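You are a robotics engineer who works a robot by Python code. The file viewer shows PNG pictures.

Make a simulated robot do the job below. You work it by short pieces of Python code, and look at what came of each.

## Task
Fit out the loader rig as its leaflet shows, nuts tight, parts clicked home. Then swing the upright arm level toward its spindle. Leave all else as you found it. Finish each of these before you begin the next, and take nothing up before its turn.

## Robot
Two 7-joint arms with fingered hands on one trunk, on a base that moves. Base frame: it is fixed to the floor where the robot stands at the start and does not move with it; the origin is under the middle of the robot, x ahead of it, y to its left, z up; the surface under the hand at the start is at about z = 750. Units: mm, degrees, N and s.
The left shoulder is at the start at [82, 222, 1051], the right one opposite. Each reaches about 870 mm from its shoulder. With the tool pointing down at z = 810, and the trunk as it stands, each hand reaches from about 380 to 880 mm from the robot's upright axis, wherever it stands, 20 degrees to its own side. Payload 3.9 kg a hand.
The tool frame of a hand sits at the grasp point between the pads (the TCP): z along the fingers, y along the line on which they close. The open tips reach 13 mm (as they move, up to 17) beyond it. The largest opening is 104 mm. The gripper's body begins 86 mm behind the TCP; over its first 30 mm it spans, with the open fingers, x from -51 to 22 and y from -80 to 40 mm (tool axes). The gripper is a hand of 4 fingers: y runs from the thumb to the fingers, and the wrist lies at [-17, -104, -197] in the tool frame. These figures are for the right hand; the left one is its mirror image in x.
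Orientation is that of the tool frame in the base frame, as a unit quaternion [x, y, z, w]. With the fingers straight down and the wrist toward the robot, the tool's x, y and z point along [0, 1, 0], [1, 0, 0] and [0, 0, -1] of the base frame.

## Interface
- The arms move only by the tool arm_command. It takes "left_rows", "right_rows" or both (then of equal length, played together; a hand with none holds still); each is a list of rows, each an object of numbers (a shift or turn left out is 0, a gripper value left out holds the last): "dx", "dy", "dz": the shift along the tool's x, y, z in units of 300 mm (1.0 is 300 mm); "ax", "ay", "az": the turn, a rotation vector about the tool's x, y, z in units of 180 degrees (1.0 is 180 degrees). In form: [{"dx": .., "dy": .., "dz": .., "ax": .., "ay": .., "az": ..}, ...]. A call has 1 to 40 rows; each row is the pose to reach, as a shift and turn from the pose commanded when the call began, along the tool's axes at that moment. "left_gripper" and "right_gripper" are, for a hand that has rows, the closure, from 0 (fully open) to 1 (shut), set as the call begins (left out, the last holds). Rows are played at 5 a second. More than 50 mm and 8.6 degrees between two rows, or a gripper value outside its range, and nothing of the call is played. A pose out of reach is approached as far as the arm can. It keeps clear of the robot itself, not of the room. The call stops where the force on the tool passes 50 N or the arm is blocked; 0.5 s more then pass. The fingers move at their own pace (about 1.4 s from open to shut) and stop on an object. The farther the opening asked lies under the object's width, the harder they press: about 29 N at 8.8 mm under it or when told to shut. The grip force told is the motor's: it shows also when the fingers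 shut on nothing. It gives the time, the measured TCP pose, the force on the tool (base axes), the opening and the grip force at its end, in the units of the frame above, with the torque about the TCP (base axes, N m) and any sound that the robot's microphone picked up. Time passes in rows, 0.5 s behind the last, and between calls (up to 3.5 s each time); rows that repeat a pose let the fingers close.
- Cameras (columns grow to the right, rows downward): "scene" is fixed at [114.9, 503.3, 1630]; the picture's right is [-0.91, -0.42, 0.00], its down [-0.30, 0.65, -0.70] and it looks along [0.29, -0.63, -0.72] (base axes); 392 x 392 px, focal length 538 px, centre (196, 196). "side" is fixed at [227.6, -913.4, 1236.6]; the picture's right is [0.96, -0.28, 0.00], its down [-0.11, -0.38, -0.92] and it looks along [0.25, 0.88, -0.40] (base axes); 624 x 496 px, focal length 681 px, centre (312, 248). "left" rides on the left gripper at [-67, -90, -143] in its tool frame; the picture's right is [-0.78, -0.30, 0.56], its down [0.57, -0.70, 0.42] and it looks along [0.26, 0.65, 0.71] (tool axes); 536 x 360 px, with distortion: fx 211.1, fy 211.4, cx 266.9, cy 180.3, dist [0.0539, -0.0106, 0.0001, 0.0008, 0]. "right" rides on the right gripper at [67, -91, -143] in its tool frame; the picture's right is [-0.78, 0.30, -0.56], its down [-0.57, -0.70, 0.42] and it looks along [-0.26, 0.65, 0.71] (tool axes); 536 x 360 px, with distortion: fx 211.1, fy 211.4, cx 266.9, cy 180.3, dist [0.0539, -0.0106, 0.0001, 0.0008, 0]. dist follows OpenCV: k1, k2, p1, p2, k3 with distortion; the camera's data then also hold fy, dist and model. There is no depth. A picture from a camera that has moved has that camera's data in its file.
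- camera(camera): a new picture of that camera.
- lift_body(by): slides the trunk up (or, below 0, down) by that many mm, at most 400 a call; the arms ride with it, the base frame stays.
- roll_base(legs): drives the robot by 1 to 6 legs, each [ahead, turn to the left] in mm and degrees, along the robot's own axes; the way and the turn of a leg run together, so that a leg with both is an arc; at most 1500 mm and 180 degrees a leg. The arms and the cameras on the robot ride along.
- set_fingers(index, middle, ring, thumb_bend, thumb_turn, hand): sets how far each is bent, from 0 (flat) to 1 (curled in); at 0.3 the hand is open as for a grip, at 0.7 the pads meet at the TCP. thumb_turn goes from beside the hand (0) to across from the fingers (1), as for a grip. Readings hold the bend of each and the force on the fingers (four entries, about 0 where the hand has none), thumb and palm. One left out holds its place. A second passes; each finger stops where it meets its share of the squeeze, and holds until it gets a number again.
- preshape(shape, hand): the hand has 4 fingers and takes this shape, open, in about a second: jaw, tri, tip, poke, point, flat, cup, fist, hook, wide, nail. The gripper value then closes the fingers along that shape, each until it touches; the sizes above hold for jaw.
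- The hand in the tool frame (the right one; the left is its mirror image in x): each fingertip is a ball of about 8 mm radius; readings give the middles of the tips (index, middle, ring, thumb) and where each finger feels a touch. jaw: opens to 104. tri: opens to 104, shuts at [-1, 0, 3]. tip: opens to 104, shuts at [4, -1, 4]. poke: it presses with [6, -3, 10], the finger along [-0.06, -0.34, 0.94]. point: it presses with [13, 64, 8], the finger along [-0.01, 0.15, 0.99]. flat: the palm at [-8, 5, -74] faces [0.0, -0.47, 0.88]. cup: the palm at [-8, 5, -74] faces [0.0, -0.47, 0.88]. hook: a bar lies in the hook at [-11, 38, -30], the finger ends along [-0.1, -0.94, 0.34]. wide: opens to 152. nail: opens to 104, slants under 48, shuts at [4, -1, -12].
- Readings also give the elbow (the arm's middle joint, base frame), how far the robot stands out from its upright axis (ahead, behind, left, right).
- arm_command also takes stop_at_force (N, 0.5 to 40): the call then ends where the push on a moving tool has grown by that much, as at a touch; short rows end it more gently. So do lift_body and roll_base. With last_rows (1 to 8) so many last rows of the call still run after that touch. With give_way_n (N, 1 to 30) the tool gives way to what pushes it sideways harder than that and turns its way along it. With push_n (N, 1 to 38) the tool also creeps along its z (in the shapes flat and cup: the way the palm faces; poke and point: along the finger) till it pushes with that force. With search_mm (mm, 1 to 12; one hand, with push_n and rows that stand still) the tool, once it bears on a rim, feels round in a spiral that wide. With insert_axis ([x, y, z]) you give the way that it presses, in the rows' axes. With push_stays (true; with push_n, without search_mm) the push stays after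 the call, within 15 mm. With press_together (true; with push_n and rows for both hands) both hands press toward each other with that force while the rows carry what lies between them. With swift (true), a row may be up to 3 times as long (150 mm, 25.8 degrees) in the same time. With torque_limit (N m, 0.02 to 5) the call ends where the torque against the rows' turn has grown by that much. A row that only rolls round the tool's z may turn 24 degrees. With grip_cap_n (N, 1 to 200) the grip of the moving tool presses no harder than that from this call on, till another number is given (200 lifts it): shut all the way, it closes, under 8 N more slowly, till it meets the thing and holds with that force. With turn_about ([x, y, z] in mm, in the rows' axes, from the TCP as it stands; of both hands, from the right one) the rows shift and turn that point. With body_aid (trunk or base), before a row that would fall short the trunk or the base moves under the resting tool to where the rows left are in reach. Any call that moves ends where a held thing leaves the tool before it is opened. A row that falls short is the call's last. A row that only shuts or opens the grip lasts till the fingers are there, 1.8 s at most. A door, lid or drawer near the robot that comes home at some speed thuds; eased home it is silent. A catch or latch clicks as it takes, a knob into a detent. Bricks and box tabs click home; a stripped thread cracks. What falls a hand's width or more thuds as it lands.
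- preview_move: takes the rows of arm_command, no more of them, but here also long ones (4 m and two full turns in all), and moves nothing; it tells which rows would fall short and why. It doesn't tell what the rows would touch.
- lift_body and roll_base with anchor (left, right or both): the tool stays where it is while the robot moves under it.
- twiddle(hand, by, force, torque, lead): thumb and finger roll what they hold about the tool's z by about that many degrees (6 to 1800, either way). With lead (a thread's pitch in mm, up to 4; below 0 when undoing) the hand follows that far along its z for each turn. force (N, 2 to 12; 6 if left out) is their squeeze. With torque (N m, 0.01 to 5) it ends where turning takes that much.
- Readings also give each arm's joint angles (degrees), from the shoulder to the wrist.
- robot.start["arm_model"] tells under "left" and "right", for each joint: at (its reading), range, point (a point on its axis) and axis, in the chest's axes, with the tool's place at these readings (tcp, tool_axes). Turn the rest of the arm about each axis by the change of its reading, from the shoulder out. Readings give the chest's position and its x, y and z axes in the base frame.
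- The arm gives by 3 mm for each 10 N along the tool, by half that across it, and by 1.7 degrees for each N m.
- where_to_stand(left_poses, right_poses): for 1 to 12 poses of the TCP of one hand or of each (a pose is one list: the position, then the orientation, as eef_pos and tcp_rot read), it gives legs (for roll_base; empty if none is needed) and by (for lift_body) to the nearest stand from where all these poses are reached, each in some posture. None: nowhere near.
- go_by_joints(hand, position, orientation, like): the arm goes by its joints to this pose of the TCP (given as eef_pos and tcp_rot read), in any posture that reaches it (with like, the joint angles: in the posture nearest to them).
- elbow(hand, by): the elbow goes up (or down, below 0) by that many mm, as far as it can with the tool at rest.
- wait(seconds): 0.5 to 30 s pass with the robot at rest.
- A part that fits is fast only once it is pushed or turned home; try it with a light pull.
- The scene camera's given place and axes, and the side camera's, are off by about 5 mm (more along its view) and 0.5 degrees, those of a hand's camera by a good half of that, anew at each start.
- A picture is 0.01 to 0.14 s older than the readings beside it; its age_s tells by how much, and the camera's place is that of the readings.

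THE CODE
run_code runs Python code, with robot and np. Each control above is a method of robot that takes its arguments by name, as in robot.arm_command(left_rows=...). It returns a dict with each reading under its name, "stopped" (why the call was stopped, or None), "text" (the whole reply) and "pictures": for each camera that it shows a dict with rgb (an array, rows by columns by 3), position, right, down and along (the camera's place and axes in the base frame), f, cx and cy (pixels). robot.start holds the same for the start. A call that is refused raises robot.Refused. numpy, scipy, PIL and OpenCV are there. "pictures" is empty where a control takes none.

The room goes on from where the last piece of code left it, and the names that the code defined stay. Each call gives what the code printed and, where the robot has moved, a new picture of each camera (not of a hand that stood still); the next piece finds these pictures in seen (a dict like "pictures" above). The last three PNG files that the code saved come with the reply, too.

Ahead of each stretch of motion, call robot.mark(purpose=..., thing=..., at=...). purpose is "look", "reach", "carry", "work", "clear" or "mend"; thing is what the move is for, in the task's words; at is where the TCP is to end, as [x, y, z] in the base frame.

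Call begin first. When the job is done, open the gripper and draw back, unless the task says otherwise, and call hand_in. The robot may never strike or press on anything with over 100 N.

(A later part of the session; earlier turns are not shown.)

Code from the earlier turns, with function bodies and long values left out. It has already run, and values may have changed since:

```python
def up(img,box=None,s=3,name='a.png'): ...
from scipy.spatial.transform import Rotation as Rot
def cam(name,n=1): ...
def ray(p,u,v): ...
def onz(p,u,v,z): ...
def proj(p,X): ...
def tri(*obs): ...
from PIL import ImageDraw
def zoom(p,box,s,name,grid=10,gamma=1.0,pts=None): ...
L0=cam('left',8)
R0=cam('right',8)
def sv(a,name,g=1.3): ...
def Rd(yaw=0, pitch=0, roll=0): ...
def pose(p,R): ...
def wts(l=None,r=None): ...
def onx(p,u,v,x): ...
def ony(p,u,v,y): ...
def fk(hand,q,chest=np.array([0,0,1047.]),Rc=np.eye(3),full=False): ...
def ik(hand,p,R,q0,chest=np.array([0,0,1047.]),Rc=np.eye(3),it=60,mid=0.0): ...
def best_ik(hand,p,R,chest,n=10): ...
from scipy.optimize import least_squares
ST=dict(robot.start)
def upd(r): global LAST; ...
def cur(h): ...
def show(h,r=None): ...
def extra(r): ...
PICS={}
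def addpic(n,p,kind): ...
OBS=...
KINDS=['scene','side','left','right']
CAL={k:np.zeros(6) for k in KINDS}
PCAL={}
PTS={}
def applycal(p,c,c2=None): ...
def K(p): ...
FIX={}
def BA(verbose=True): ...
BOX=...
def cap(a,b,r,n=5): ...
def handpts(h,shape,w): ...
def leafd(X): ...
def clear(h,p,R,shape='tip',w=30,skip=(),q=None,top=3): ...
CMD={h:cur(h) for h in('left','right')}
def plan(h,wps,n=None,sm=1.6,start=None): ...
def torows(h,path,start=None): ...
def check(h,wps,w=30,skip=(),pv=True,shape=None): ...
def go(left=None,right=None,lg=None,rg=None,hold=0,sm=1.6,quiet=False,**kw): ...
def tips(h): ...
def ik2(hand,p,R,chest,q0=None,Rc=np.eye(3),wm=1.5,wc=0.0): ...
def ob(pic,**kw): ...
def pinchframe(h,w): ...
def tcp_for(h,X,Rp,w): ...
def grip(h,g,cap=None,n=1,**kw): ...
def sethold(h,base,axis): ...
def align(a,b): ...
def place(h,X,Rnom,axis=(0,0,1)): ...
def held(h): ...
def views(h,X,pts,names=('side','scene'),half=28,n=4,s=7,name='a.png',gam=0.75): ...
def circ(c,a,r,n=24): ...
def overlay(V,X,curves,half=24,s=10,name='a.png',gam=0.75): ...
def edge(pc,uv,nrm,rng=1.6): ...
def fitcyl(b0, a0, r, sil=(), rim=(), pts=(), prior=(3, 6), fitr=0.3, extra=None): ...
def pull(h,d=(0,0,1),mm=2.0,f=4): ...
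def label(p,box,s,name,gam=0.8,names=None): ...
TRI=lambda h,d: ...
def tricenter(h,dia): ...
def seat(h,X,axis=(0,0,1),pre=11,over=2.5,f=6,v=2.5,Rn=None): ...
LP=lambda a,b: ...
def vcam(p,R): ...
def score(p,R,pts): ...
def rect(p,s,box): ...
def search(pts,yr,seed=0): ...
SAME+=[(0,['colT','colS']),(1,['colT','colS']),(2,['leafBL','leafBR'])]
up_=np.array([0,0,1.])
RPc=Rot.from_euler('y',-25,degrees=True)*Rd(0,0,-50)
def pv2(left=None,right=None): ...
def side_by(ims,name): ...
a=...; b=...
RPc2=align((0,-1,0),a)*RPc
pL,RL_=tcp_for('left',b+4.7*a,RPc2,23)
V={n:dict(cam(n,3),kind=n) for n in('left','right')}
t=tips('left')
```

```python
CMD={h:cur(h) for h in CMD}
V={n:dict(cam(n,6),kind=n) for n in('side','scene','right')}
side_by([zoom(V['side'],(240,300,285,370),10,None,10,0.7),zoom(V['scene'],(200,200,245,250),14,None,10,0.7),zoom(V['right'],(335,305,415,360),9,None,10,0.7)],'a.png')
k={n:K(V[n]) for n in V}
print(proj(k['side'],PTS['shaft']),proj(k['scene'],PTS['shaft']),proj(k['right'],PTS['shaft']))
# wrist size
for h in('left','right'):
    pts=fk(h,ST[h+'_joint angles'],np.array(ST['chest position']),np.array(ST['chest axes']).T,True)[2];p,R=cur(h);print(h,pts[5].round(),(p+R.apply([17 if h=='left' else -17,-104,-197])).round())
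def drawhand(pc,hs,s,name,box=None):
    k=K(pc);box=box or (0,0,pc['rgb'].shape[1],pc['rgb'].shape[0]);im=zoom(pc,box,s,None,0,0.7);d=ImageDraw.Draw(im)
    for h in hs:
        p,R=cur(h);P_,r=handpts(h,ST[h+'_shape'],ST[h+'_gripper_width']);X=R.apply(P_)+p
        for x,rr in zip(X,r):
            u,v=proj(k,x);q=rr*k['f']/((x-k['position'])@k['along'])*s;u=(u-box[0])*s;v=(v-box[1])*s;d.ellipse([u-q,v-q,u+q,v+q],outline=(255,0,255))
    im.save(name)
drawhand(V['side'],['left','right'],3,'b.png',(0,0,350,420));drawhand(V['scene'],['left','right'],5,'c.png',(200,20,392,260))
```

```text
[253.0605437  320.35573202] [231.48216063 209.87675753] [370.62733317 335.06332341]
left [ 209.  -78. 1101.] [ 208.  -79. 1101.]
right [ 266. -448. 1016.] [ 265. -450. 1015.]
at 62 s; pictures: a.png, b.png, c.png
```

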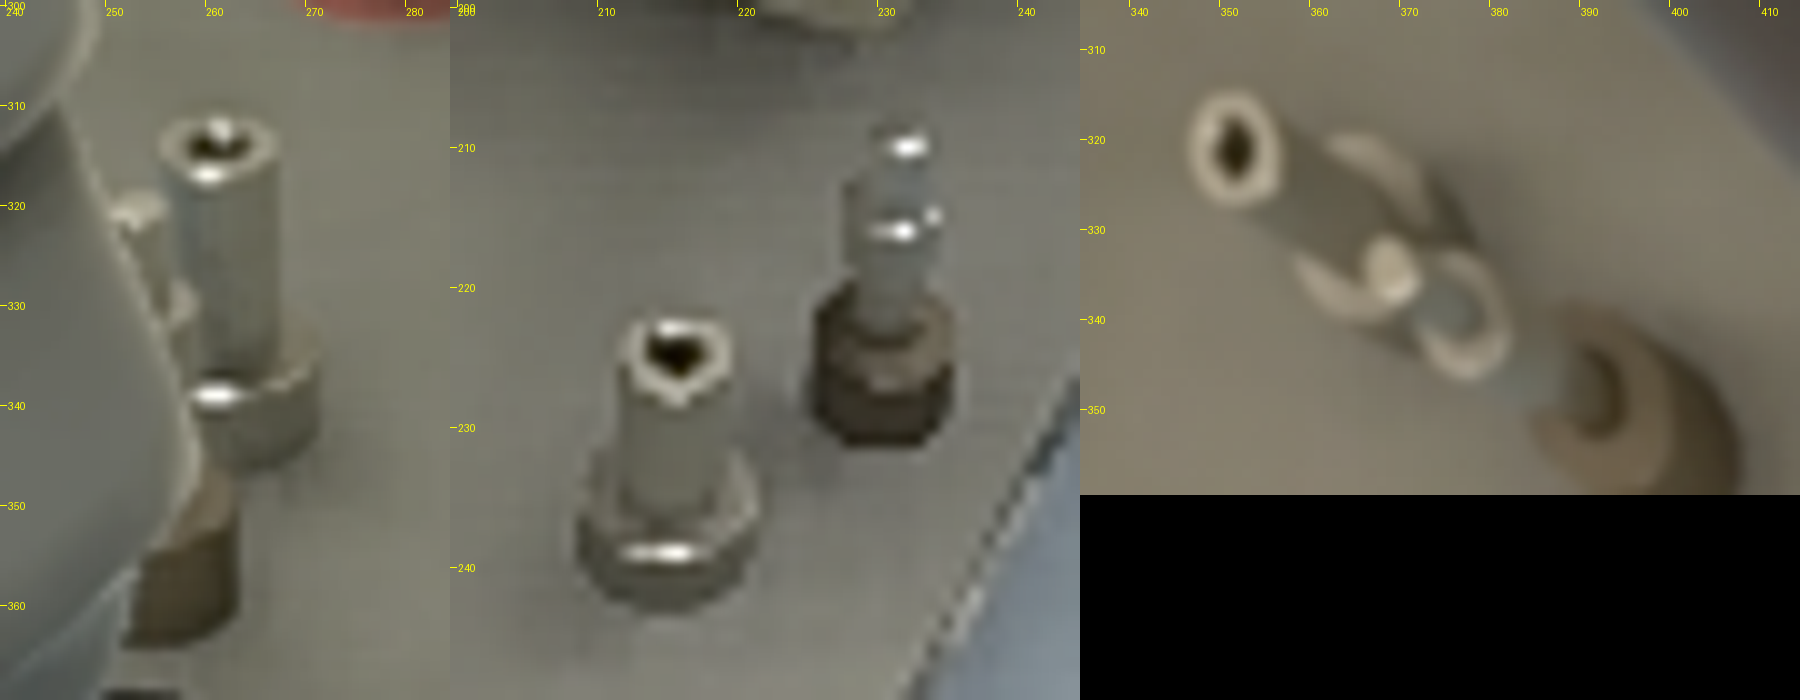

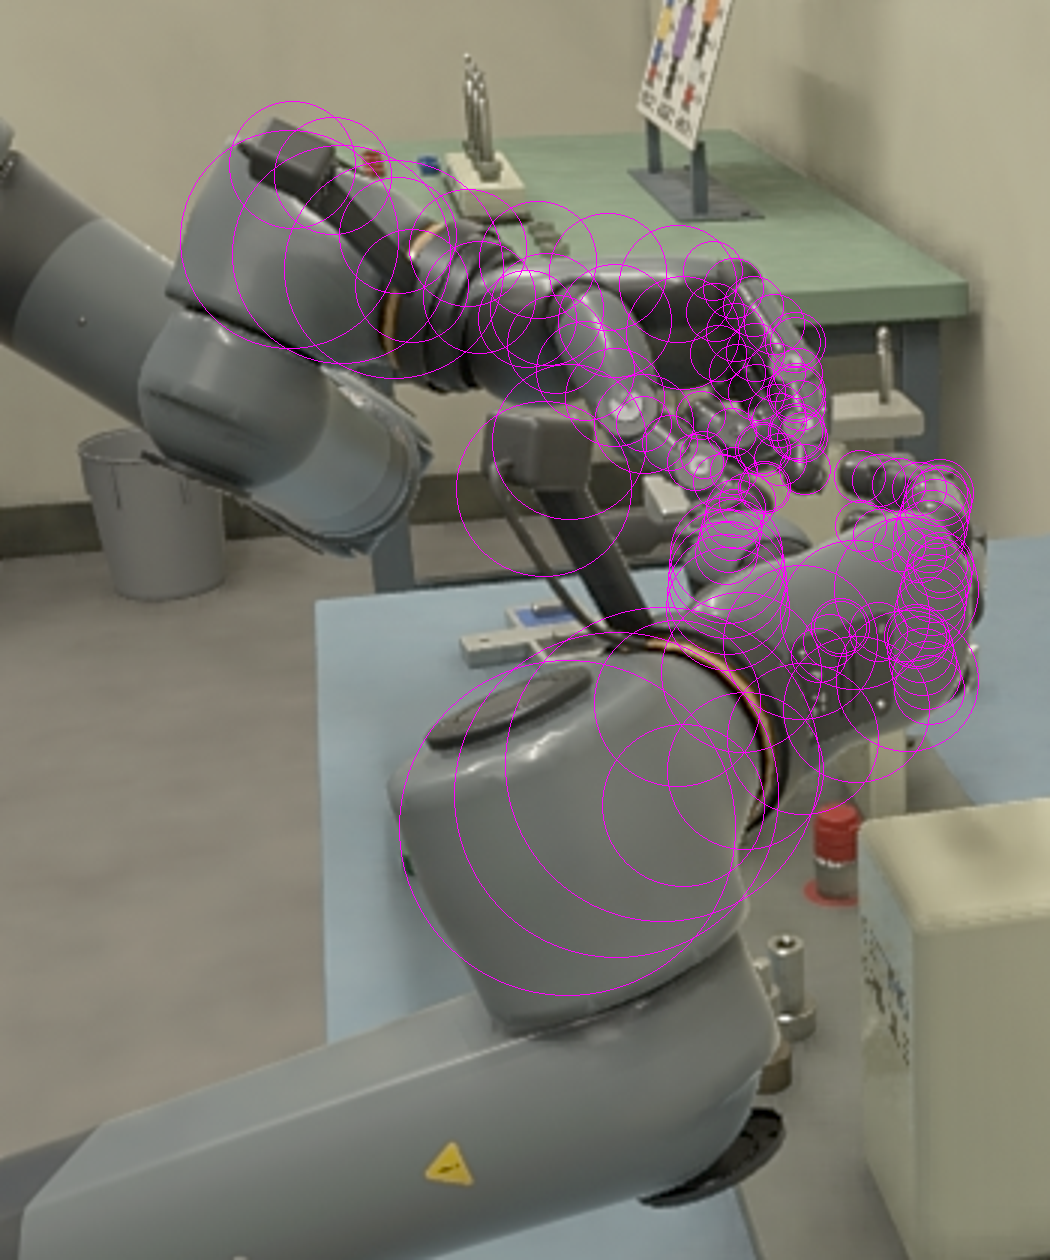

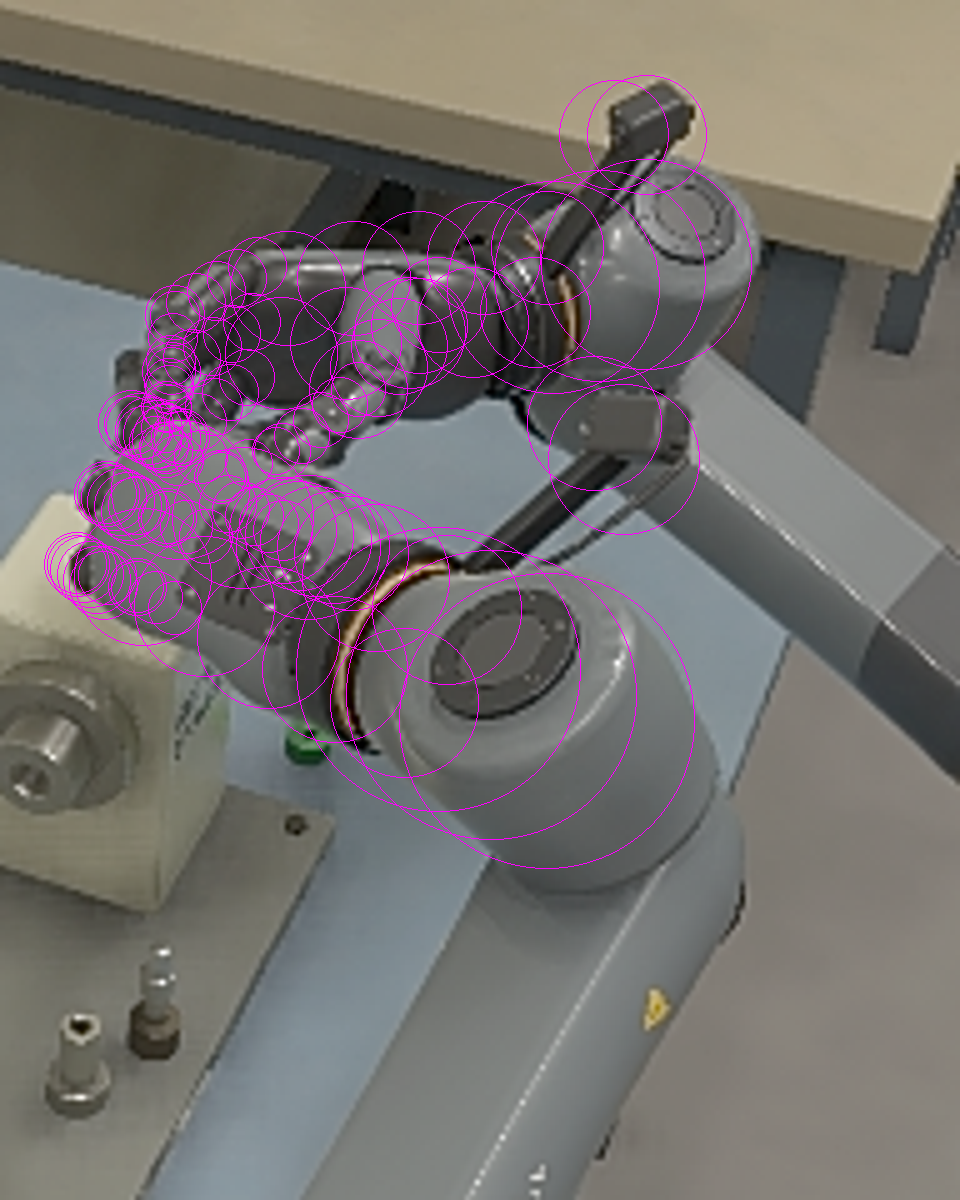

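```python
cT=tri((k['side'],261.3,314),(k['scene'],215.6,224.8),(k['right'],351.6,321));print(cT)
for h in('left','right'):
    o=fk(h,ST[h+'_joint angles'],np.array(ST['chest position']),np.array(ST['chest axes']).T,True);print(h,o[3][5].round(2))
PZ=762.5
def armpts(h,q):
    o=fk(h,q,np.array(ST['chest position']),np.array(ST['chest axes']).T,True);pts,axs=o[2],o[3];d=axs[5]*LUMP[h]
    c=cap(pts[5]-15*d,pts[5]+75*d,38,4)+cap(pts[4],pts[5]+72*d,40,7)+cap(pts[3],pts[4],55,3)+cap(pts[1],pts[3],62,5)
    return np.array([a for a,b in c]),np.array([b for a,b in c],float)
LUMP={h:-np.sign(fk(h,ST[h+'_joint angles'],full=True)[3][5][2]) for h in('left','right')};print(LUMP)
def clear(h,p,R,shape='tip',w=30,skip=(),q=None,top=3):
    P,r=handpts(h,shape,w);X=R.apply(P)+p
    if q is not None:
        A,ra=armpts(h,q);X=np.vstack([X,A]);r=np.r_[r,ra];P=np.vstack([P,np.c_[np.full((len(A),2),999),np.arange(len(A))]])
    out=[]
    for n,(lo,hi) in BOX.items():
        if n in skip:continue
        d=np.linalg.norm(np.maximum(0,np.maximum(np.array(lo)-X,X-np.array(hi))),axis=1)-r;i=d.argmin();out.append((round(float(d[i]),1),n,P[i].round().astype(int).tolist()))
    d=leafd(X)-r;out.append((round(float(d.min()),1),'leaf',P[d.argmin()].round().astype(int).tolist()))
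    return sorted(out)[:top]
BOX.update(plate=((335,-355,740),(526,146,PZ)),shaft=((354,-199,780),(366,-187,821)),holder=((349,-204,760),(371,-182,781)),blkN=((226,-171,740),(242,-155,772)),green1=((221,66,740),(245,90,759)))
im=zoom(V['side'],(0,0,350,496),2,None,0,0.7);d=ImageDraw.Draw(im)
for h in('left','right'):
    for x,rr in zip(*armpts(h,ST[h+'_joint angles'])):
        u,v=proj(k['side'],x)*2;q=rr*681/((x-k['side']['position'])@k['side']['along'])*2;d.ellipse([u-q,v-q,u+q,v+q],outline=(255,0,255))
im.save('a.png')
c1=np.r_[cT[0][:2],PZ];q=ST['left_joint angles']
for nm,X,o,w in [('pick',c1+[0,0,25],(0,0,-36),36),('pick',c1+[0,0,25],(10,0,-36),36),('lay',(420,-135,PZ+22),(10,0,30),16),('lay',(420,-135,PZ+12),(10,0,30),24),('lay',(420,-135,PZ+12),(0,0,30),24),('regrip',(420,-135,PZ+11.5),(10,0,-15),26),('regrip',(420,-135,PZ+11.5),(0,0,-15),26),('pre',(430,-192,862),(0,0,-24),16),('in',(430,-211,862),(0,0,-24),16),('home',(430,-212,862),(0,0,-35),26)]:
    p,R=tcp_for('left',X,Rd(*o),14);q,e,m=ik2('left',p,R,ST['chest position'],q);print(nm,o,q.round(),round(e),m.round(),clear('left',p,R,'tip',w,(),q,4))
```

```text
(array([ 378. , -153.9,  806. ]), [0.6, 0.4, 0.6])
left [-0.46 -0.28 -0.84]
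right [-0.3   0.22  0.93]
{'left': np.float64(1.0), 'right': np.float64(-1.0)}
pick (0, 0, -36) [ 33.  20. -68. 109.   1. -72. 112.] 0 35.0 [(10.5, 'plate', [38, 8, -22]), (17.8, 'holder', [0, -26, 2]), (21.6, 'shaft', [0, -26, 2]), (26.5, 'table', [38, 8, -22])]
pick (10, 0, -36) [ 29.  14. -68. 106.  -7. -79. 118.] 0 36.0 [(10.5, 'plate', [38, 8, -22]), (13.6, 'holder', [0, -26, 2]), (17.2, 'shaft', [0, -26, 2]), (26.5, 'table', [38, 8, -22])]
lay (10, 0, 30) [  65.  -17.  -77.   50.   18. -113.   88.] 0 2.0 [(-1.9, 'head', [-67, -91, -143]), (3.6, 'nose', [0, -29, -130]), (8.7, 'flange', [0, -50, -148]), (12.6, 'shaft', [-1, -34, -60])]
lay (10, 0, 30) [  68.  -16.  -82.   50.   25. -111.   91.] 0 4.0 [(-1.9, 'head', [-67, -91, -143]), (-1.8, 'nose', [0, -29, -130]), (2.2, 'plate', [0, -20, 2]), (4.8, 'flange', [0, -50, -148])]
lay (0, 0, 30) [  69.   -9.  -87.   63.   26. -109.   90.] 0 6.0 [(2.2, 'plate', [0, -20, 2]), (4.3, 'shaft', [-2, -39, -75]), (9.3, 'nose', [0, -8, -112]), (18.2, 'table', [0, -20, 2])]
regrip (10, 0, -15) [ 49.  13. -74.  95.  11. -92. 115.] 0 23.0 [(2.4, 'plate', [0, -21, 2]), (18.3, 'ped', [38, 29, -50]), (18.4, 'table', [0, -21, 2]), (37.5, 'handle', [999, 999, 6])]
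regrip (0, 0, -15) [ 50.  17. -74.  98.  13. -85. 108.] 0 30.0 [(2.4, 'plate', [0, -21, 2]), (18.4, 'table', [0, -21, 2]), (20.1, 'ped', [38, 29, -50]), (32.4, 'handle', [999, 999, 6])]
pre (0, 0, -24) [ 56.  12. -67.  98.  19. -86. 109.] 0 29.0 [(20.0, 'handle', [999, 999, 13]), (20.5, 'nose', [0, -16, 2]), (41.5, 'flange', [0, -16, 2]), (51.0, 'top', [999, 999, 13])]
in (0, 0, -24) [ 59.  10. -69.  95.  20. -85. 111.] 0 30.0 [(1.5, 'nose', [0, -16, 2]), (12.8, 'handle', [999, 999, 13]), (22.5, 'flange', [0, -16, 2]), (36.5, 'head', [0, -16, 2])]
home (0, 0, -35) [ 53.  13. -67.  99.  16. -76. 115.] 0 36.0 [(-0.3, 'nose', [0, -21, 2]), (20.6, 'flange', [0, -21, 2]), (25.6, 'handle', [999, 999, 6]), (34.6, 'head', [0, -21, 2])]
at 62 s; pictures: a.png
```

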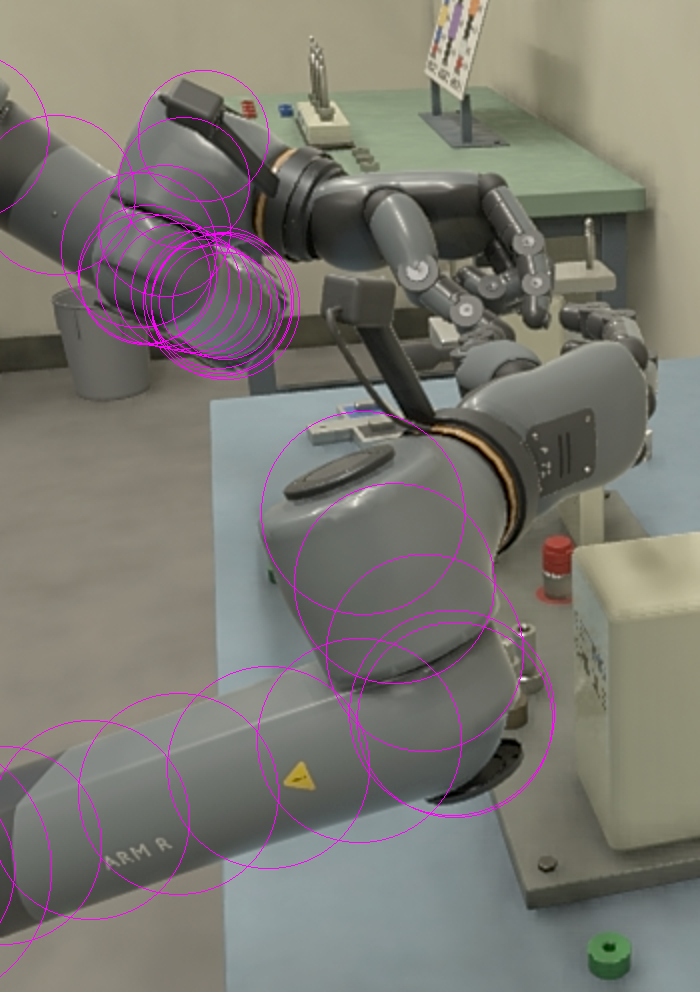

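```python
def armpts(h,q):
    o=fk(h,q,np.array(ST['chest position']),np.array(ST['chest axes']).T,True);pts,axs=o[2],o[3];d=axs[5]*LUMP[h]
    c=cap(pts[5]-15*d,pts[5]+68*d,38,4)+cap(pts[4],pts[5]+66*d,39,7)+cap(pts[3],pts[4],55,3)+cap(pts[1],pts[3],62,5)
    return np.array([a for a,b in c]),np.array([b for a,b in c],float)
q0=np.array([48,13,-65,100,5,-80,110.]);res=[]
for x in(385,400,415,430,445):
  for y in(-135,-125,-115,-105):
    for yaw in(-30,-20,-10,0):
        cl=[]
        for rol,w in((26,24),(-6,26)):
            p,R=tcp_for('left',(x,y,PZ+12),Rd(yaw,0,rol),14);q,e,m=ik2('left',p,R,ST['chest position'],q0);cl.append(clear('left',p,R,'tip',w,('plate','table'),q,1)[0]+(round(m),))
        res.append((min(c[0] for c in cl),x,y,yaw,cl))
res.sort(key=lambda a:-a[0])
for r_ in res[:5]:print(r_)
for ph in(0,-15,-25,-35):
    for rol in(-15,-25):
        p,R=tcp_for('left',(430,-210,862),Rot.from_euler('y',ph,degrees=True)*Rd(0,0,rol),14);q,e,m=ik2('left',p,R,ST['chest position'],q0);print(ph,rol,q.round(),clear('left',p,R,'tip',14,(),q,4))
```

```text
(24.2, 385, -125, -30, [(24.2, 'handle', [999, 999, 13], 18), (31.4, 'ped', [38, 8, -22], 36)])
(21.8, 385, -115, -30, [(28.5, 'handle', [999, 999, 13], 18), (21.8, 'ped', [38, 20, -30], 35)])
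(21.4, 385, -125, -10, [(21.4, 'shaft', [-2, -39, -75], 6), (21.7, 'ped', [38, 31, -38], 25)])
(21.3, 385, -135, -30, [(21.3, 'handle', [999, 999, 13], 18), (36.8, 'handle', [999, 999, 7], 38)])
(21.0, 385, -125, -20, [(21.0, 'handle', [999, 999, 13], 11), (26.7, 'ped', [38, 31, -38], 33)])
0 -15 [ 60.   4. -67.  89.  19. -93. 104.] [(2.7, 'nose', [0, -15, 2]), (12.8, 'handle', [999, 999, 13]), (23.7, 'flange', [0, -15, 2]), (37.7, 'head', [0, -15, 2])]
0 -25 [ 54.   7. -65.  94.  15. -85. 107.] [(2.8, 'nose', [0, -15, 2]), (14.9, 'handle', [999, 999, 13]), (23.8, 'flange', [0, -15, 2]), (37.8, 'head', [0, -15, 2])]
-15 -15 [ 56.   4. -73.  91.   1. -91. 108.] [(2.7, 'nose', [0, -15, 2]), (20.9, 'handle', [999, 999, 13]), (23.7, 'flange', [0, -15, 2]), (37.7, 'head', [0, -15, 2])]
-15 -25 [ 51.   8. -72.  96.  -3. -82. 111.] [(2.8, 'nose', [0, -15, 2]), (23.8, 'flange', [0, -15, 2]), (32.9, 'handle', [999, 999, 13]), (37.8, 'head', [0, -15, 2])]
-25 -15 [ 54.   4. -78.  90. -12. -90. 112.] [(2.7, 'nose', [0, -15, 2]), (23.7, 'flange', [0, -15, 2]), (31.2, 'handle', [999, 999, 13]), (37.7, 'head', [0, -15, 2])]
-25 -25 [ 49.   9. -76.  95. -16. -80. 115.] [(2.8, 'nose', [0, -15, 2]), (23.8, 'flange', [0, -15, 2]), (37.8, 'head', [0, -15, 2]), (43.3, 'handle', [999, 999, 13])]
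-35 -15 [ 52.   4. -82.  88. -23. -89. 116.] [(2.7, 'nose', [0, -15, 2]), (23.7, 'flange', [0, -15, 2]), (37.7, 'head', [0, -15, 2]), (39.0, 'handle', [999, 999, 13])]
-35 -25 [ 48.   9. -80.  92. -28. -78. 121.] [(2.8, 'nose', [0, -15, 2]), (23.8, 'flange', [0, -15, 2]), (37.8, 'head', [0, -15, 2]), (42.3, 'shaft', [0, -30, -45])]
at 62 s; pictures: none, as the robot has not moved
```

```python
c1=np.r_[cT[0][:2],PZ]
RPk=Rd(-10,0,-38)
pk,Rk=tcp_for('left',c1+[0,0,25],RPk,14)
wl=[((372,-175,980),None),(pk+[0,4,55],Rk,35)]
wr=[((350,-300,1020),None),((275,-345,890),Rd(0,0,60))]
check('left',wl+[(pk,Rk,14)],w=36,pv=False);check('right',wr,w=28,pv=False)
if pv2(wl,wr):
    robot.mark(purpose='mend',thing='fallen collet',at=[float(x) for x in pk])
    go(left=wl,right=wr,lg=0.65,hold=1);print(ST['left_elbow'],ST['left_fingertips'])
    V={n:dict(cam(n,4),kind=n) for n in('left','right','scene')}
    overlay(V,c1+[0,0,25],[circ(c1,up_,12.7),circ(c1+12*up_,up_,12.7),circ(c1+43*up_,up_,7.8)],half=22,s=11)
```

```text
left 12 rows; q end [ 28.  20. -62. 109.   7. -63.  96.] err 0.0 min margin 22 [(8.8, 'plate', 11, [38, 8, -22]), (21.1, 'handle', 11, [999, 999, 0]), (22.1, 'holder', 11, [0, -26, 2]), (27.1, 'shaft', 9, [0, -26, 2])]
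right 7 rows; q end [ -16.   22.   42.  109.  -90.   92. -172.] err 33.1 min margin 0 [(37.1, 'head', 2, [-38, 31, -38]), (93.7, 'flange', 3, [-11, 22, 4]), (111.0, 'plate', 6, [-38, 8, -22]), (111.6, 'table', 6, [-38, 8, -22])]
right hand would fall short: row 6, 7, 8 (row 6: joint 7 at its end (1 is at the shoulder); short by 25.0 mm and 5.0 degrees; another posture of the arm reaches the last pose; with body_aid the robot looks for a place from which the rows are in reach)
at 62 s; pictures: scene, side
```

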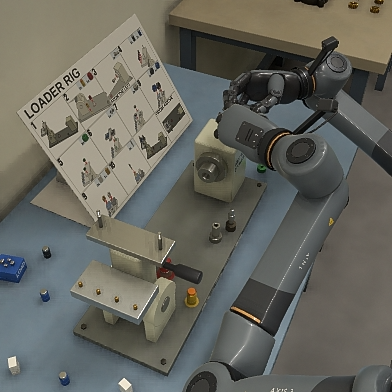

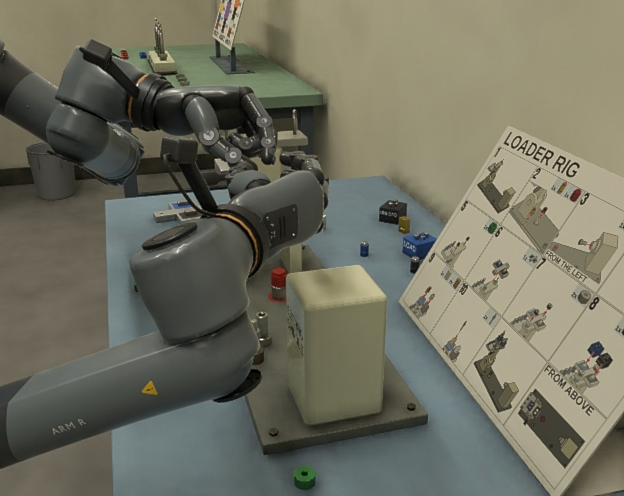

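```python
for X,o in[((300,-370,950),(-10,0,50)),((300,-350,960),(-15,0,45)),((300,-350,940),(-20,-15,40)),((300,-340,960),(-10,-15,60))]:
    wr=[((355,-300,1025),None),(X,Rd(*o))];k_=vcam(np.array(X,float),Rd(*o))
    print(X,o,k_['position'].round(),proj(k_,[PTS['spin'],c1]).round().tolist());pv2(wl,wr)
```

```text
(300, -370, 950) (-10, 0, 50) [ 199. -420. 1093.] [[205.0, 190.0], [187.0, 248.0]]
every row is in reach
(300, -350, 960) (-15, 0, 45) [ 198. -378. 1108.] [[203.0, 193.0], [180.0, 252.0]]
every row is in reach
(300, -350, 940) (-20, -15, 40) [ 166. -345. 1064.] [[178.0, 202.0], [134.0, 277.0]]
every row is in reach
(300, -340, 960) (-10, -15, 60) [ 165. -408. 1062.] [[238.0, 224.0], [214.0, 291.0]]
right hand would fall short: row 6, 7, 8 (row 6: joint 7 at its end (1 is at the shoulder); short by 12.0 mm and 5.0 degrees; another posture of the arm reaches the last pose; with body_aid the robot looks for a place from which the rows are in reach)
at 62 s; pictures: scene, side
```

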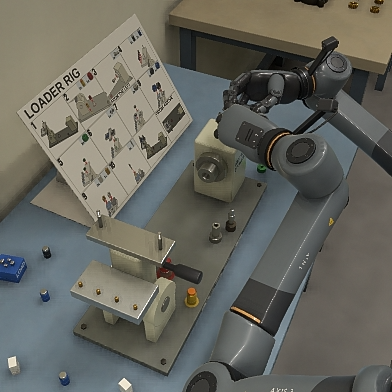

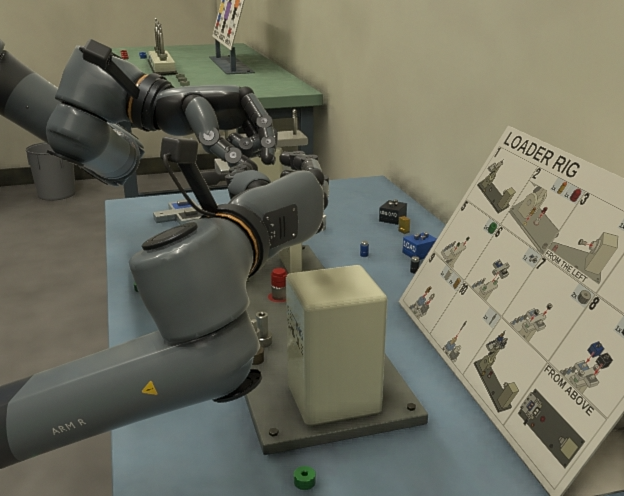

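```python
wr=[((350,-300,1025),None),((300,-350,940),Rd(-20,-15,40))]
check('right',wr,w=28,pv=False)
robot.mark(purpose='mend',thing='fallen collet',at=[float(x) for x in pk])
go(left=wl,right=wr,lg=0.65,hold=1);print(ST['left_elbow'],ST['left_fingertips'])
def snap(*names,n=4): return {nm:dict(cam(nm,n),kind=nm) for nm in names}
V=snap('left','right','scene')
overlay(V,c1+[0,0,25],[circ(c1,up_,12.7),circ(c1+12*up_,up_,12.7),circ(c1+43*up_,up_,7.8)],half=22,s=11)
print(clear('left',pk,Rk,'tip',36,(),ik2('left',pk,Rk,ST['chest position'],ST['left_joint angles'])[0],4))
```

```text
right 11 rows; q end [ -42.   37.   40.  129.  -91.   47. -172.] err 0.5 min margin 0 [(55.3, 'head', 7, [-11, 22, 4]), (96.8, 'flange', 0, [-38, 8, -22]), (116.8, 'nose', 0, [-38, 8, -22]), (124.3, 'table', 1, [999, 999, 13])]
left p [ 378.7 -143.7  842.1] z [-0.057 -0.616 -0.785] y [ 0.993  0.05  -0.111] F [-0.1, 0.2, -0.2] M [0.01, 0.01, -0.02] w 36.0 gf 0.1 stopped None
   err [-0.1  0.8 -0.8] [-0.16  0.01  0.2 ] q [39.0, 26.9, -64.8, 116.4, 14.9, -68.0, 104.8]
right p [ 301.1 -348.5  940.6] z [ 0.404  0.536 -0.741] y [ 0.909 -0.328  0.259] F [-0.1, -0.3, 0.6] M [0.0, 0.01, -0.01] w 28.4 gf 0.0 stopped None
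   err [1.1 1.5 0.6] [-0.11  0.06  0.14] q [-36.2, 30.7, 40.9, 129.4, -95.5, 54.6, -172.5]
  > left joints allow a turn about the tool's z of: [360.0, -90.0]
  > right joints allow a turn about the tool's z of: [360.0, 0.0]
[177.7, 308.5, 920.0] [[-8.5, 25.0, 3.8], [10.9, -4.2, -45.3], [30.3, -7.3, -54.1], [0.1, -26.5, 2.4]]
[(8.8, 'plate', [38, 8, -22]), (22.1, 'holder', [0, -26, 2]), (23.0, 'handle', [999, 999, 0]), (23.5, 'ped', [38, 24, -73])]
at 65 s; pictures: scene, right, left, side, a.png
```

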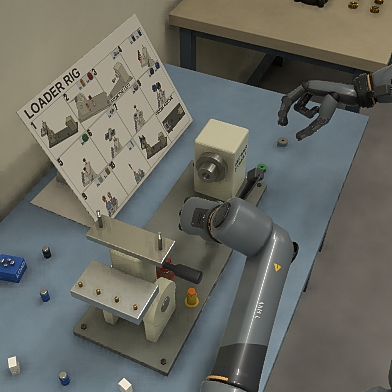

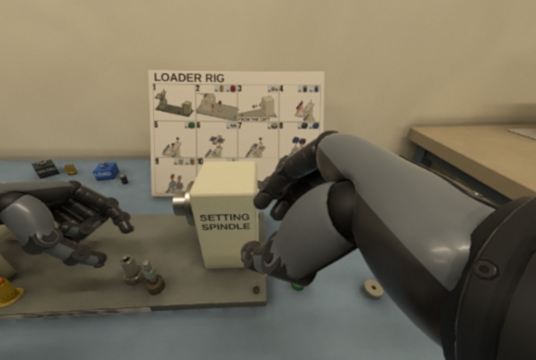

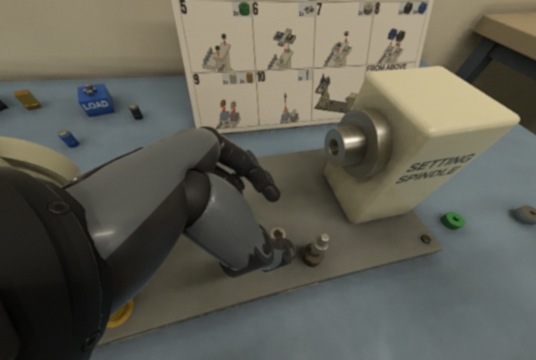

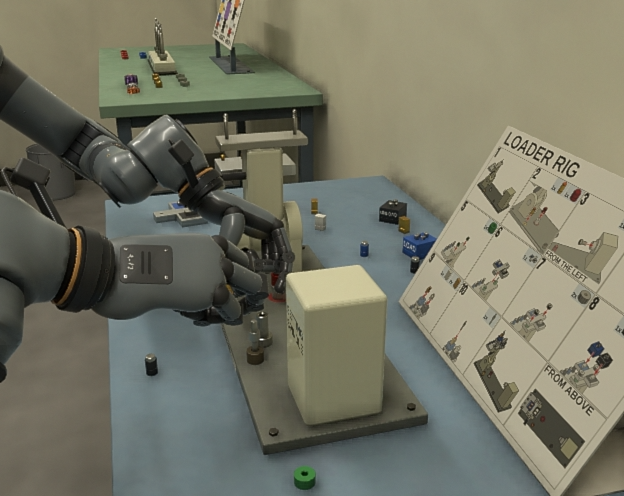

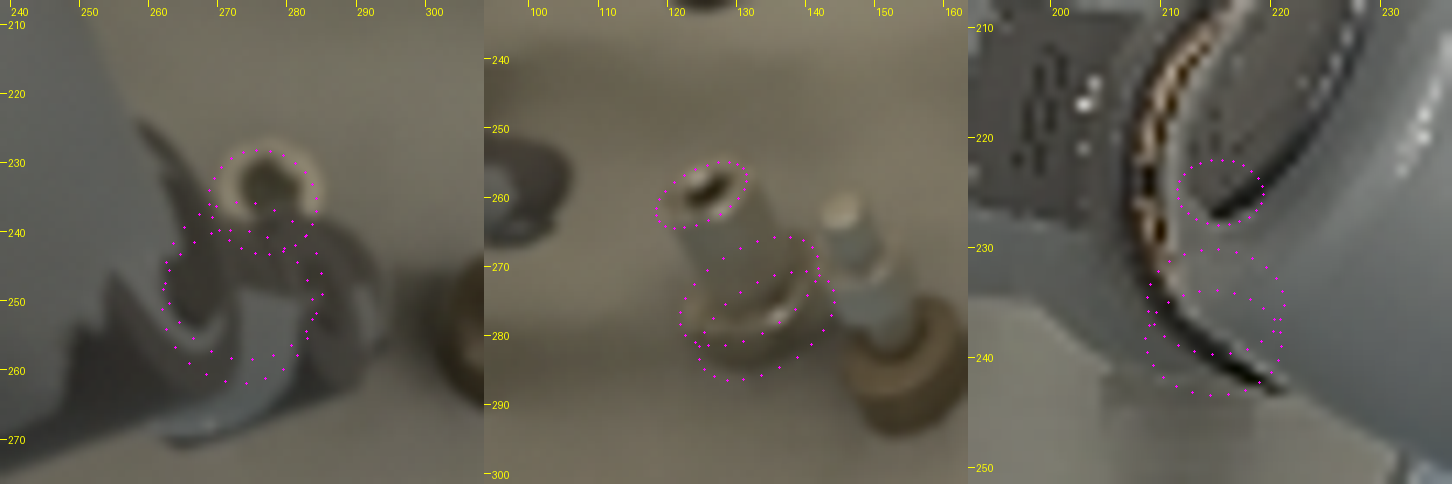

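```python
L9=addpic('L9',V['left'],'left');R6=addpic('R6',V['right'],'right')
label(L9,(260,60,536,290),5.5,'a.png');label(R6,(20,150,400,310),4,'b.png')
```

```text
at 65 s; pictures: a.png, b.png
```

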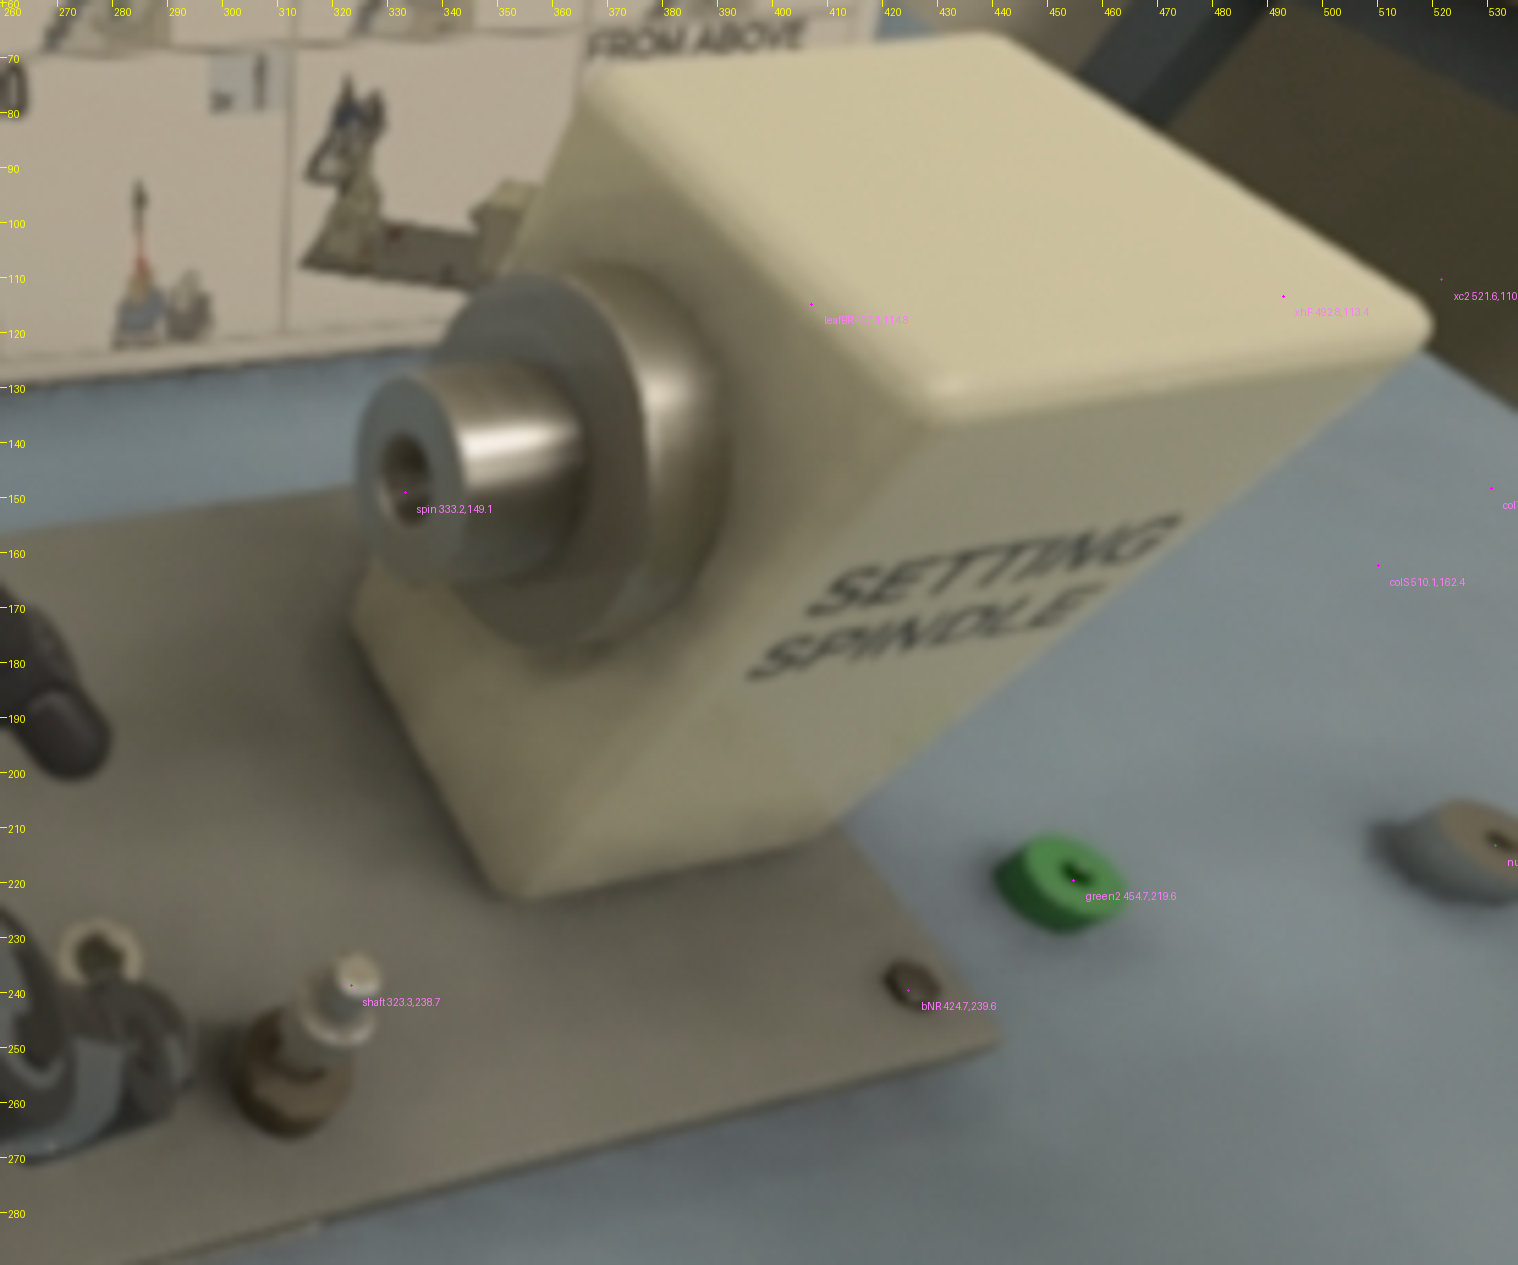

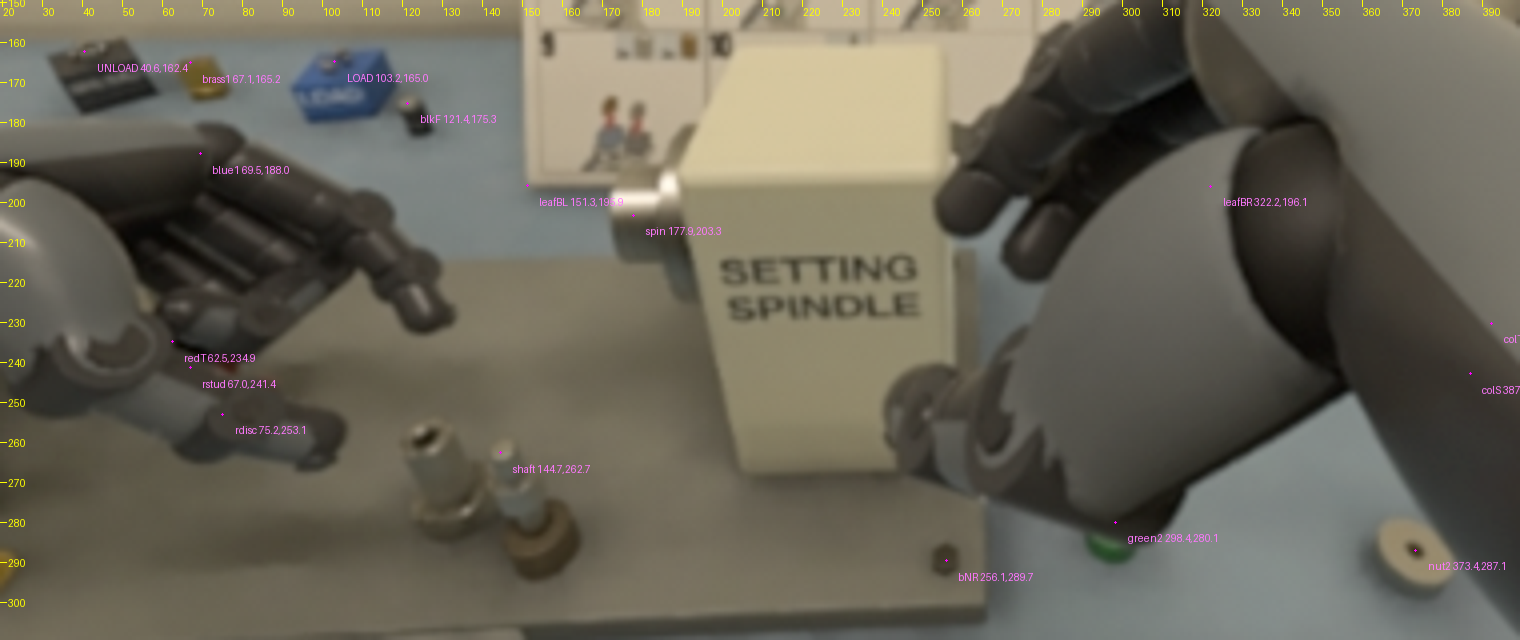

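```python
def mount(pc,p,R):
    M=np.array([pc['right'],pc['down'],pc['along']]).T
    return R.inv().apply(np.array(pc['position'])-p).round(2),np.degrees((R.inv()*Rot.from_matrix(M)).as_rotvec()).round(2)
for h,pc,pc0 in(('left',L9,L0),('right',R6,R0)):
    print(h,mount(pc,*cur(h)),mount(pc0,np.array(robot.start[h+'_eef_pos']),Rot.from_quat(robot.start[h+'_tcp_rot'])))
import inspect
ob('L9',spin=(333.8,147),green2=(455.5,218.5),bNR=(425.4,238.3),shaft=(324.6,236.8),c1T=(277.5,234.2),nut2=(532,212.3))
ob('R6',shaft=(145.3,262),c1T=(125.8,259),bNR=(255.8,289),nut2=(373.2,286.8),leafBL=(151.3,195.9),blkF=(121.3,175),LOAD=(103,164.7))
ob('S',c1T=(261.3,314));ob('C',c1T=(215.6,224.8));ob('R5',c1T=(351.6,321),shaft=(369,334.4))
for n in('lamp','lampb','colT','colS','red'):pass
PSIG=np.array([.7,.7,.7,.15,.15,.15])
def BA(verbose=True):
    names=[n for n in OBS if len(OBS[n])>=2 or n in FIX];hp=[n for n,p in PICS.items() if p['kind'] in('left','right') and any(n in OBS[m] for m in names)]
    for n in names:
        if n not in PTS: PTS[n]=np.array(FIX[n][0],float) if n in FIX else tri(*[(K(PICS[k]),*uv) for k,uv in OBS[n].items()])[0]
    x0=np.r_[np.concatenate([CAL[k] for k in KINDS]),np.concatenate([PCAL.get(n,np.zeros(6)) for n in hp]),np.concatenate([PTS[n] for n in names])]
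    byp={k:[(i,OBS[n][k]) for i,n in enumerate(names) if k in OBS[n]] for k in PICS};byp={k:(np.array([a for a,b in v]),np.array([b for a,b in v],float)) for k,v in byp.items() if v}
    ix={n:i for i,n in enumerate(names)}
    def un(x):
        return {k:x[6*i:6*i+6] for i,k in enumerate(KINDS)},{n:x[24+6*i:30+6*i] for i,n in enumerate(hp)},x[24+6*len(hp):].reshape(-1,3)
    def f(x,det=False):
        c,pc,X=un(x);r=[];d={}
        for k,(ii,uv) in byp.items():
            q=applycal(PICS[k],c[PICS[k]['kind']],pc.get(k));e=(np.atleast_2d(proj(q,X[ii]))-uv);r.append(e.ravel()/0.3);d[k]=(ii,e)
        if det:return d
        for k in KINDS: r.append(c[k]/(np.array([4,4,7,.4,.4,.4]) if k in('scene','side') else np.array([2,2,3.5,.25,.25,.25])))
        for n in hp: r.append(pc[n]/PSIG)
        for ax,g in SAME:
            g=[ix[n] for n in g if n in ix]
            if len(g)>1: v=X[g,ax];r.append((v-v.mean())/0.3)
        for n,(xyz,s) in FIX.items():
            if n in ix: r.append((X[ix[n]]-xyz)/np.array(s))
        return np.concatenate(r)
    s=least_squares(f,x0,loss='soft_l1',f_scale=2.0,max_nfev=12)
    c,pc,X=un(s.x);CAL.update(c);PCAL.update(pc)
    for n,i in ix.items():PTS[n]=X[i]
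    if verbose:
        for k in KINDS:print(k,CAL[k].round(2))
    for k,(ii,e) in f(s.x,True).items():
        bad=[(names[i],ee.round(1).tolist()) for i,ee in zip(ii,e) if np.abs(ee).max()>1]
        if bad:print(k,bad)
    return s
s=BA();print({n:PCAL[n].round(2).tolist() for n in PCAL})
for n in('spin','c1T','shaft','ydisc','rdisc'):print(n,PTS[n].round(1))
```

```text
left (array([ -67.02,  -89.61, -142.51]), array([ -36.11,  -47.  , -139.84])) (array([ -67.2 ,  -90.9 , -142.63]), array([ -36.03,  -46.89, -139.8 ]))
right (array([  65.37,  -91.1 , -142.66]), array([-35.87,  47.11, 139.91])) (array([  66.2,  -92. , -141. ]), array([-35.92,  46.96, 139.81]))
scene [-1.72  2.31  8.04 -0.39  0.02 -0.19]
side [-0.28 -2.81 -6.   -0.24  0.01 -0.07]
left [-0.8   2.36 -3.81  0.1  -0.06  0.3 ]
right [ 1.4  -1.52  2.23 -0.19 -0.06 -0.07]
{'L0': [0.52, 0.54, 0.02, -0.07, -0.05, 0.04], 'L1': [-0.47, -0.59, -0.08, -0.02, 0.04, -0.01], 'R0': [-0.2, -0.14, 0.08, 0.01, -0.02, 0.08], 'R1': [0.05, -0.07, 0.47, -0.01, -0.07, 0.04], 'L2': [0.3, 0.14, -0.22, 0.06, -0.12, 0.01], 'L3': [-0.03, -0.31, -0.02, 0.05, -0.0, -0.01], 'L5': [-0.04, 0.02, 0.01, -0.0, -0.01, 0.0], 'L6': [0.09, -0.01, -0.3, 0.04, 0.07, -0.06], 'R2': [-0.07, 0.3, -0.07, -0.04, -0.06, -0.07], 'R4': [0.05, -0.15, 0.11, 0.01, 0.01, 0.01], 'L7': [-0.19, -0.14, 0.2, 0.05, 0.03, 0.1], 'R5': [0.7, -0.17, -0.23, 0.01, 0.15, -0.11], 'L9': [-0.28, 0.65, 0.25, -0.07, 0.01, 0.02], 'R6': [-0.31, 0.03, -0.3, -0.03, -0.02, 0.03]}
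spin [ 430.1 -220.6  863.8]
c1T [ 378.1 -154.4  805.9]
shaft [ 360.2 -193.   821. ]
ydisc [358.5   1.5 763.3]
rdisc [430.1 -33.5 763.1]
at 65 s; pictures: none, as the robot has not moved
```

```python
PZ=763.0;c1=np.r_[PTS['c1T'][:2],PZ]
pk,Rk=tcp_for('left',c1+[0,0,25],RPk,13)
go(left=[(pk+[0,1,20],Rk,20),(pk,Rk,10)],stop_at_force=8)
t=tips('left');print(t[[0,3]].round(1),t[[0,3]].mean(0)-c1)
grip('left',1.0,12,n=3)
t=tips('left');print(t[[0,3]].round(1),t[[0,3]].mean(0)-c1)
V=snap('left','right','side')
overlay(V,c1+[0,0,25],[circ(c1,up_,12.7),circ(c1+12*up_,up_,12.7),circ(c1+43*up_,up_,7.8),t[[0,3]]],half=22,s=11)
```

```text
left p [ 380.8 -150.2  788.1] z [-0.054 -0.616 -0.786] y [ 0.993  0.051 -0.109] F [0.5, -0.3, 0.2] M [0.04, 0.03, 0.01] w 35.6 gf 0.0 stopped None
   err [ 1.9 -1.1 -0.3] [-0.16 -0.31 -0.1 ] q [36.1, 25.6, -68.6, 109.8, 9.6, -61.1, 106.2]
  > left joints allow a turn about the tool's z of: [360.0, -100.0]
[[ 406.3 -158.   787.6]
 [ 354.3 -152.9  789. ]] [ 2.20355453 -1.02366237 25.30435196]
left p [ 380.7 -150.2  788.4] z [-0.058 -0.617 -0.784] y [ 0.992  0.049 -0.113] F [0.1, 0.3, -0.5] M [-0.03, 0.02, -0.03] w 12.3 gf 11.8 stopped None
   tips [[-7.7, 10.4, 3.8], [11.0, -3.1, -55.0], [30.3, -6.1, -63.0], [0.8, -15.0, 2.2]] ff [10.1, 0.0, 0.0, 0.0, 10.3, 0.1]
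  > left joints allow a turn about the tool's z of: [360.0, -100.0]
[[ 391.6 -158.1  788.9]
 [ 365.6 -151.7  787.9]] [ 0.48394019 -0.44858442 25.40953012]
at 70 s; pictures: scene, left, side, a.png
```

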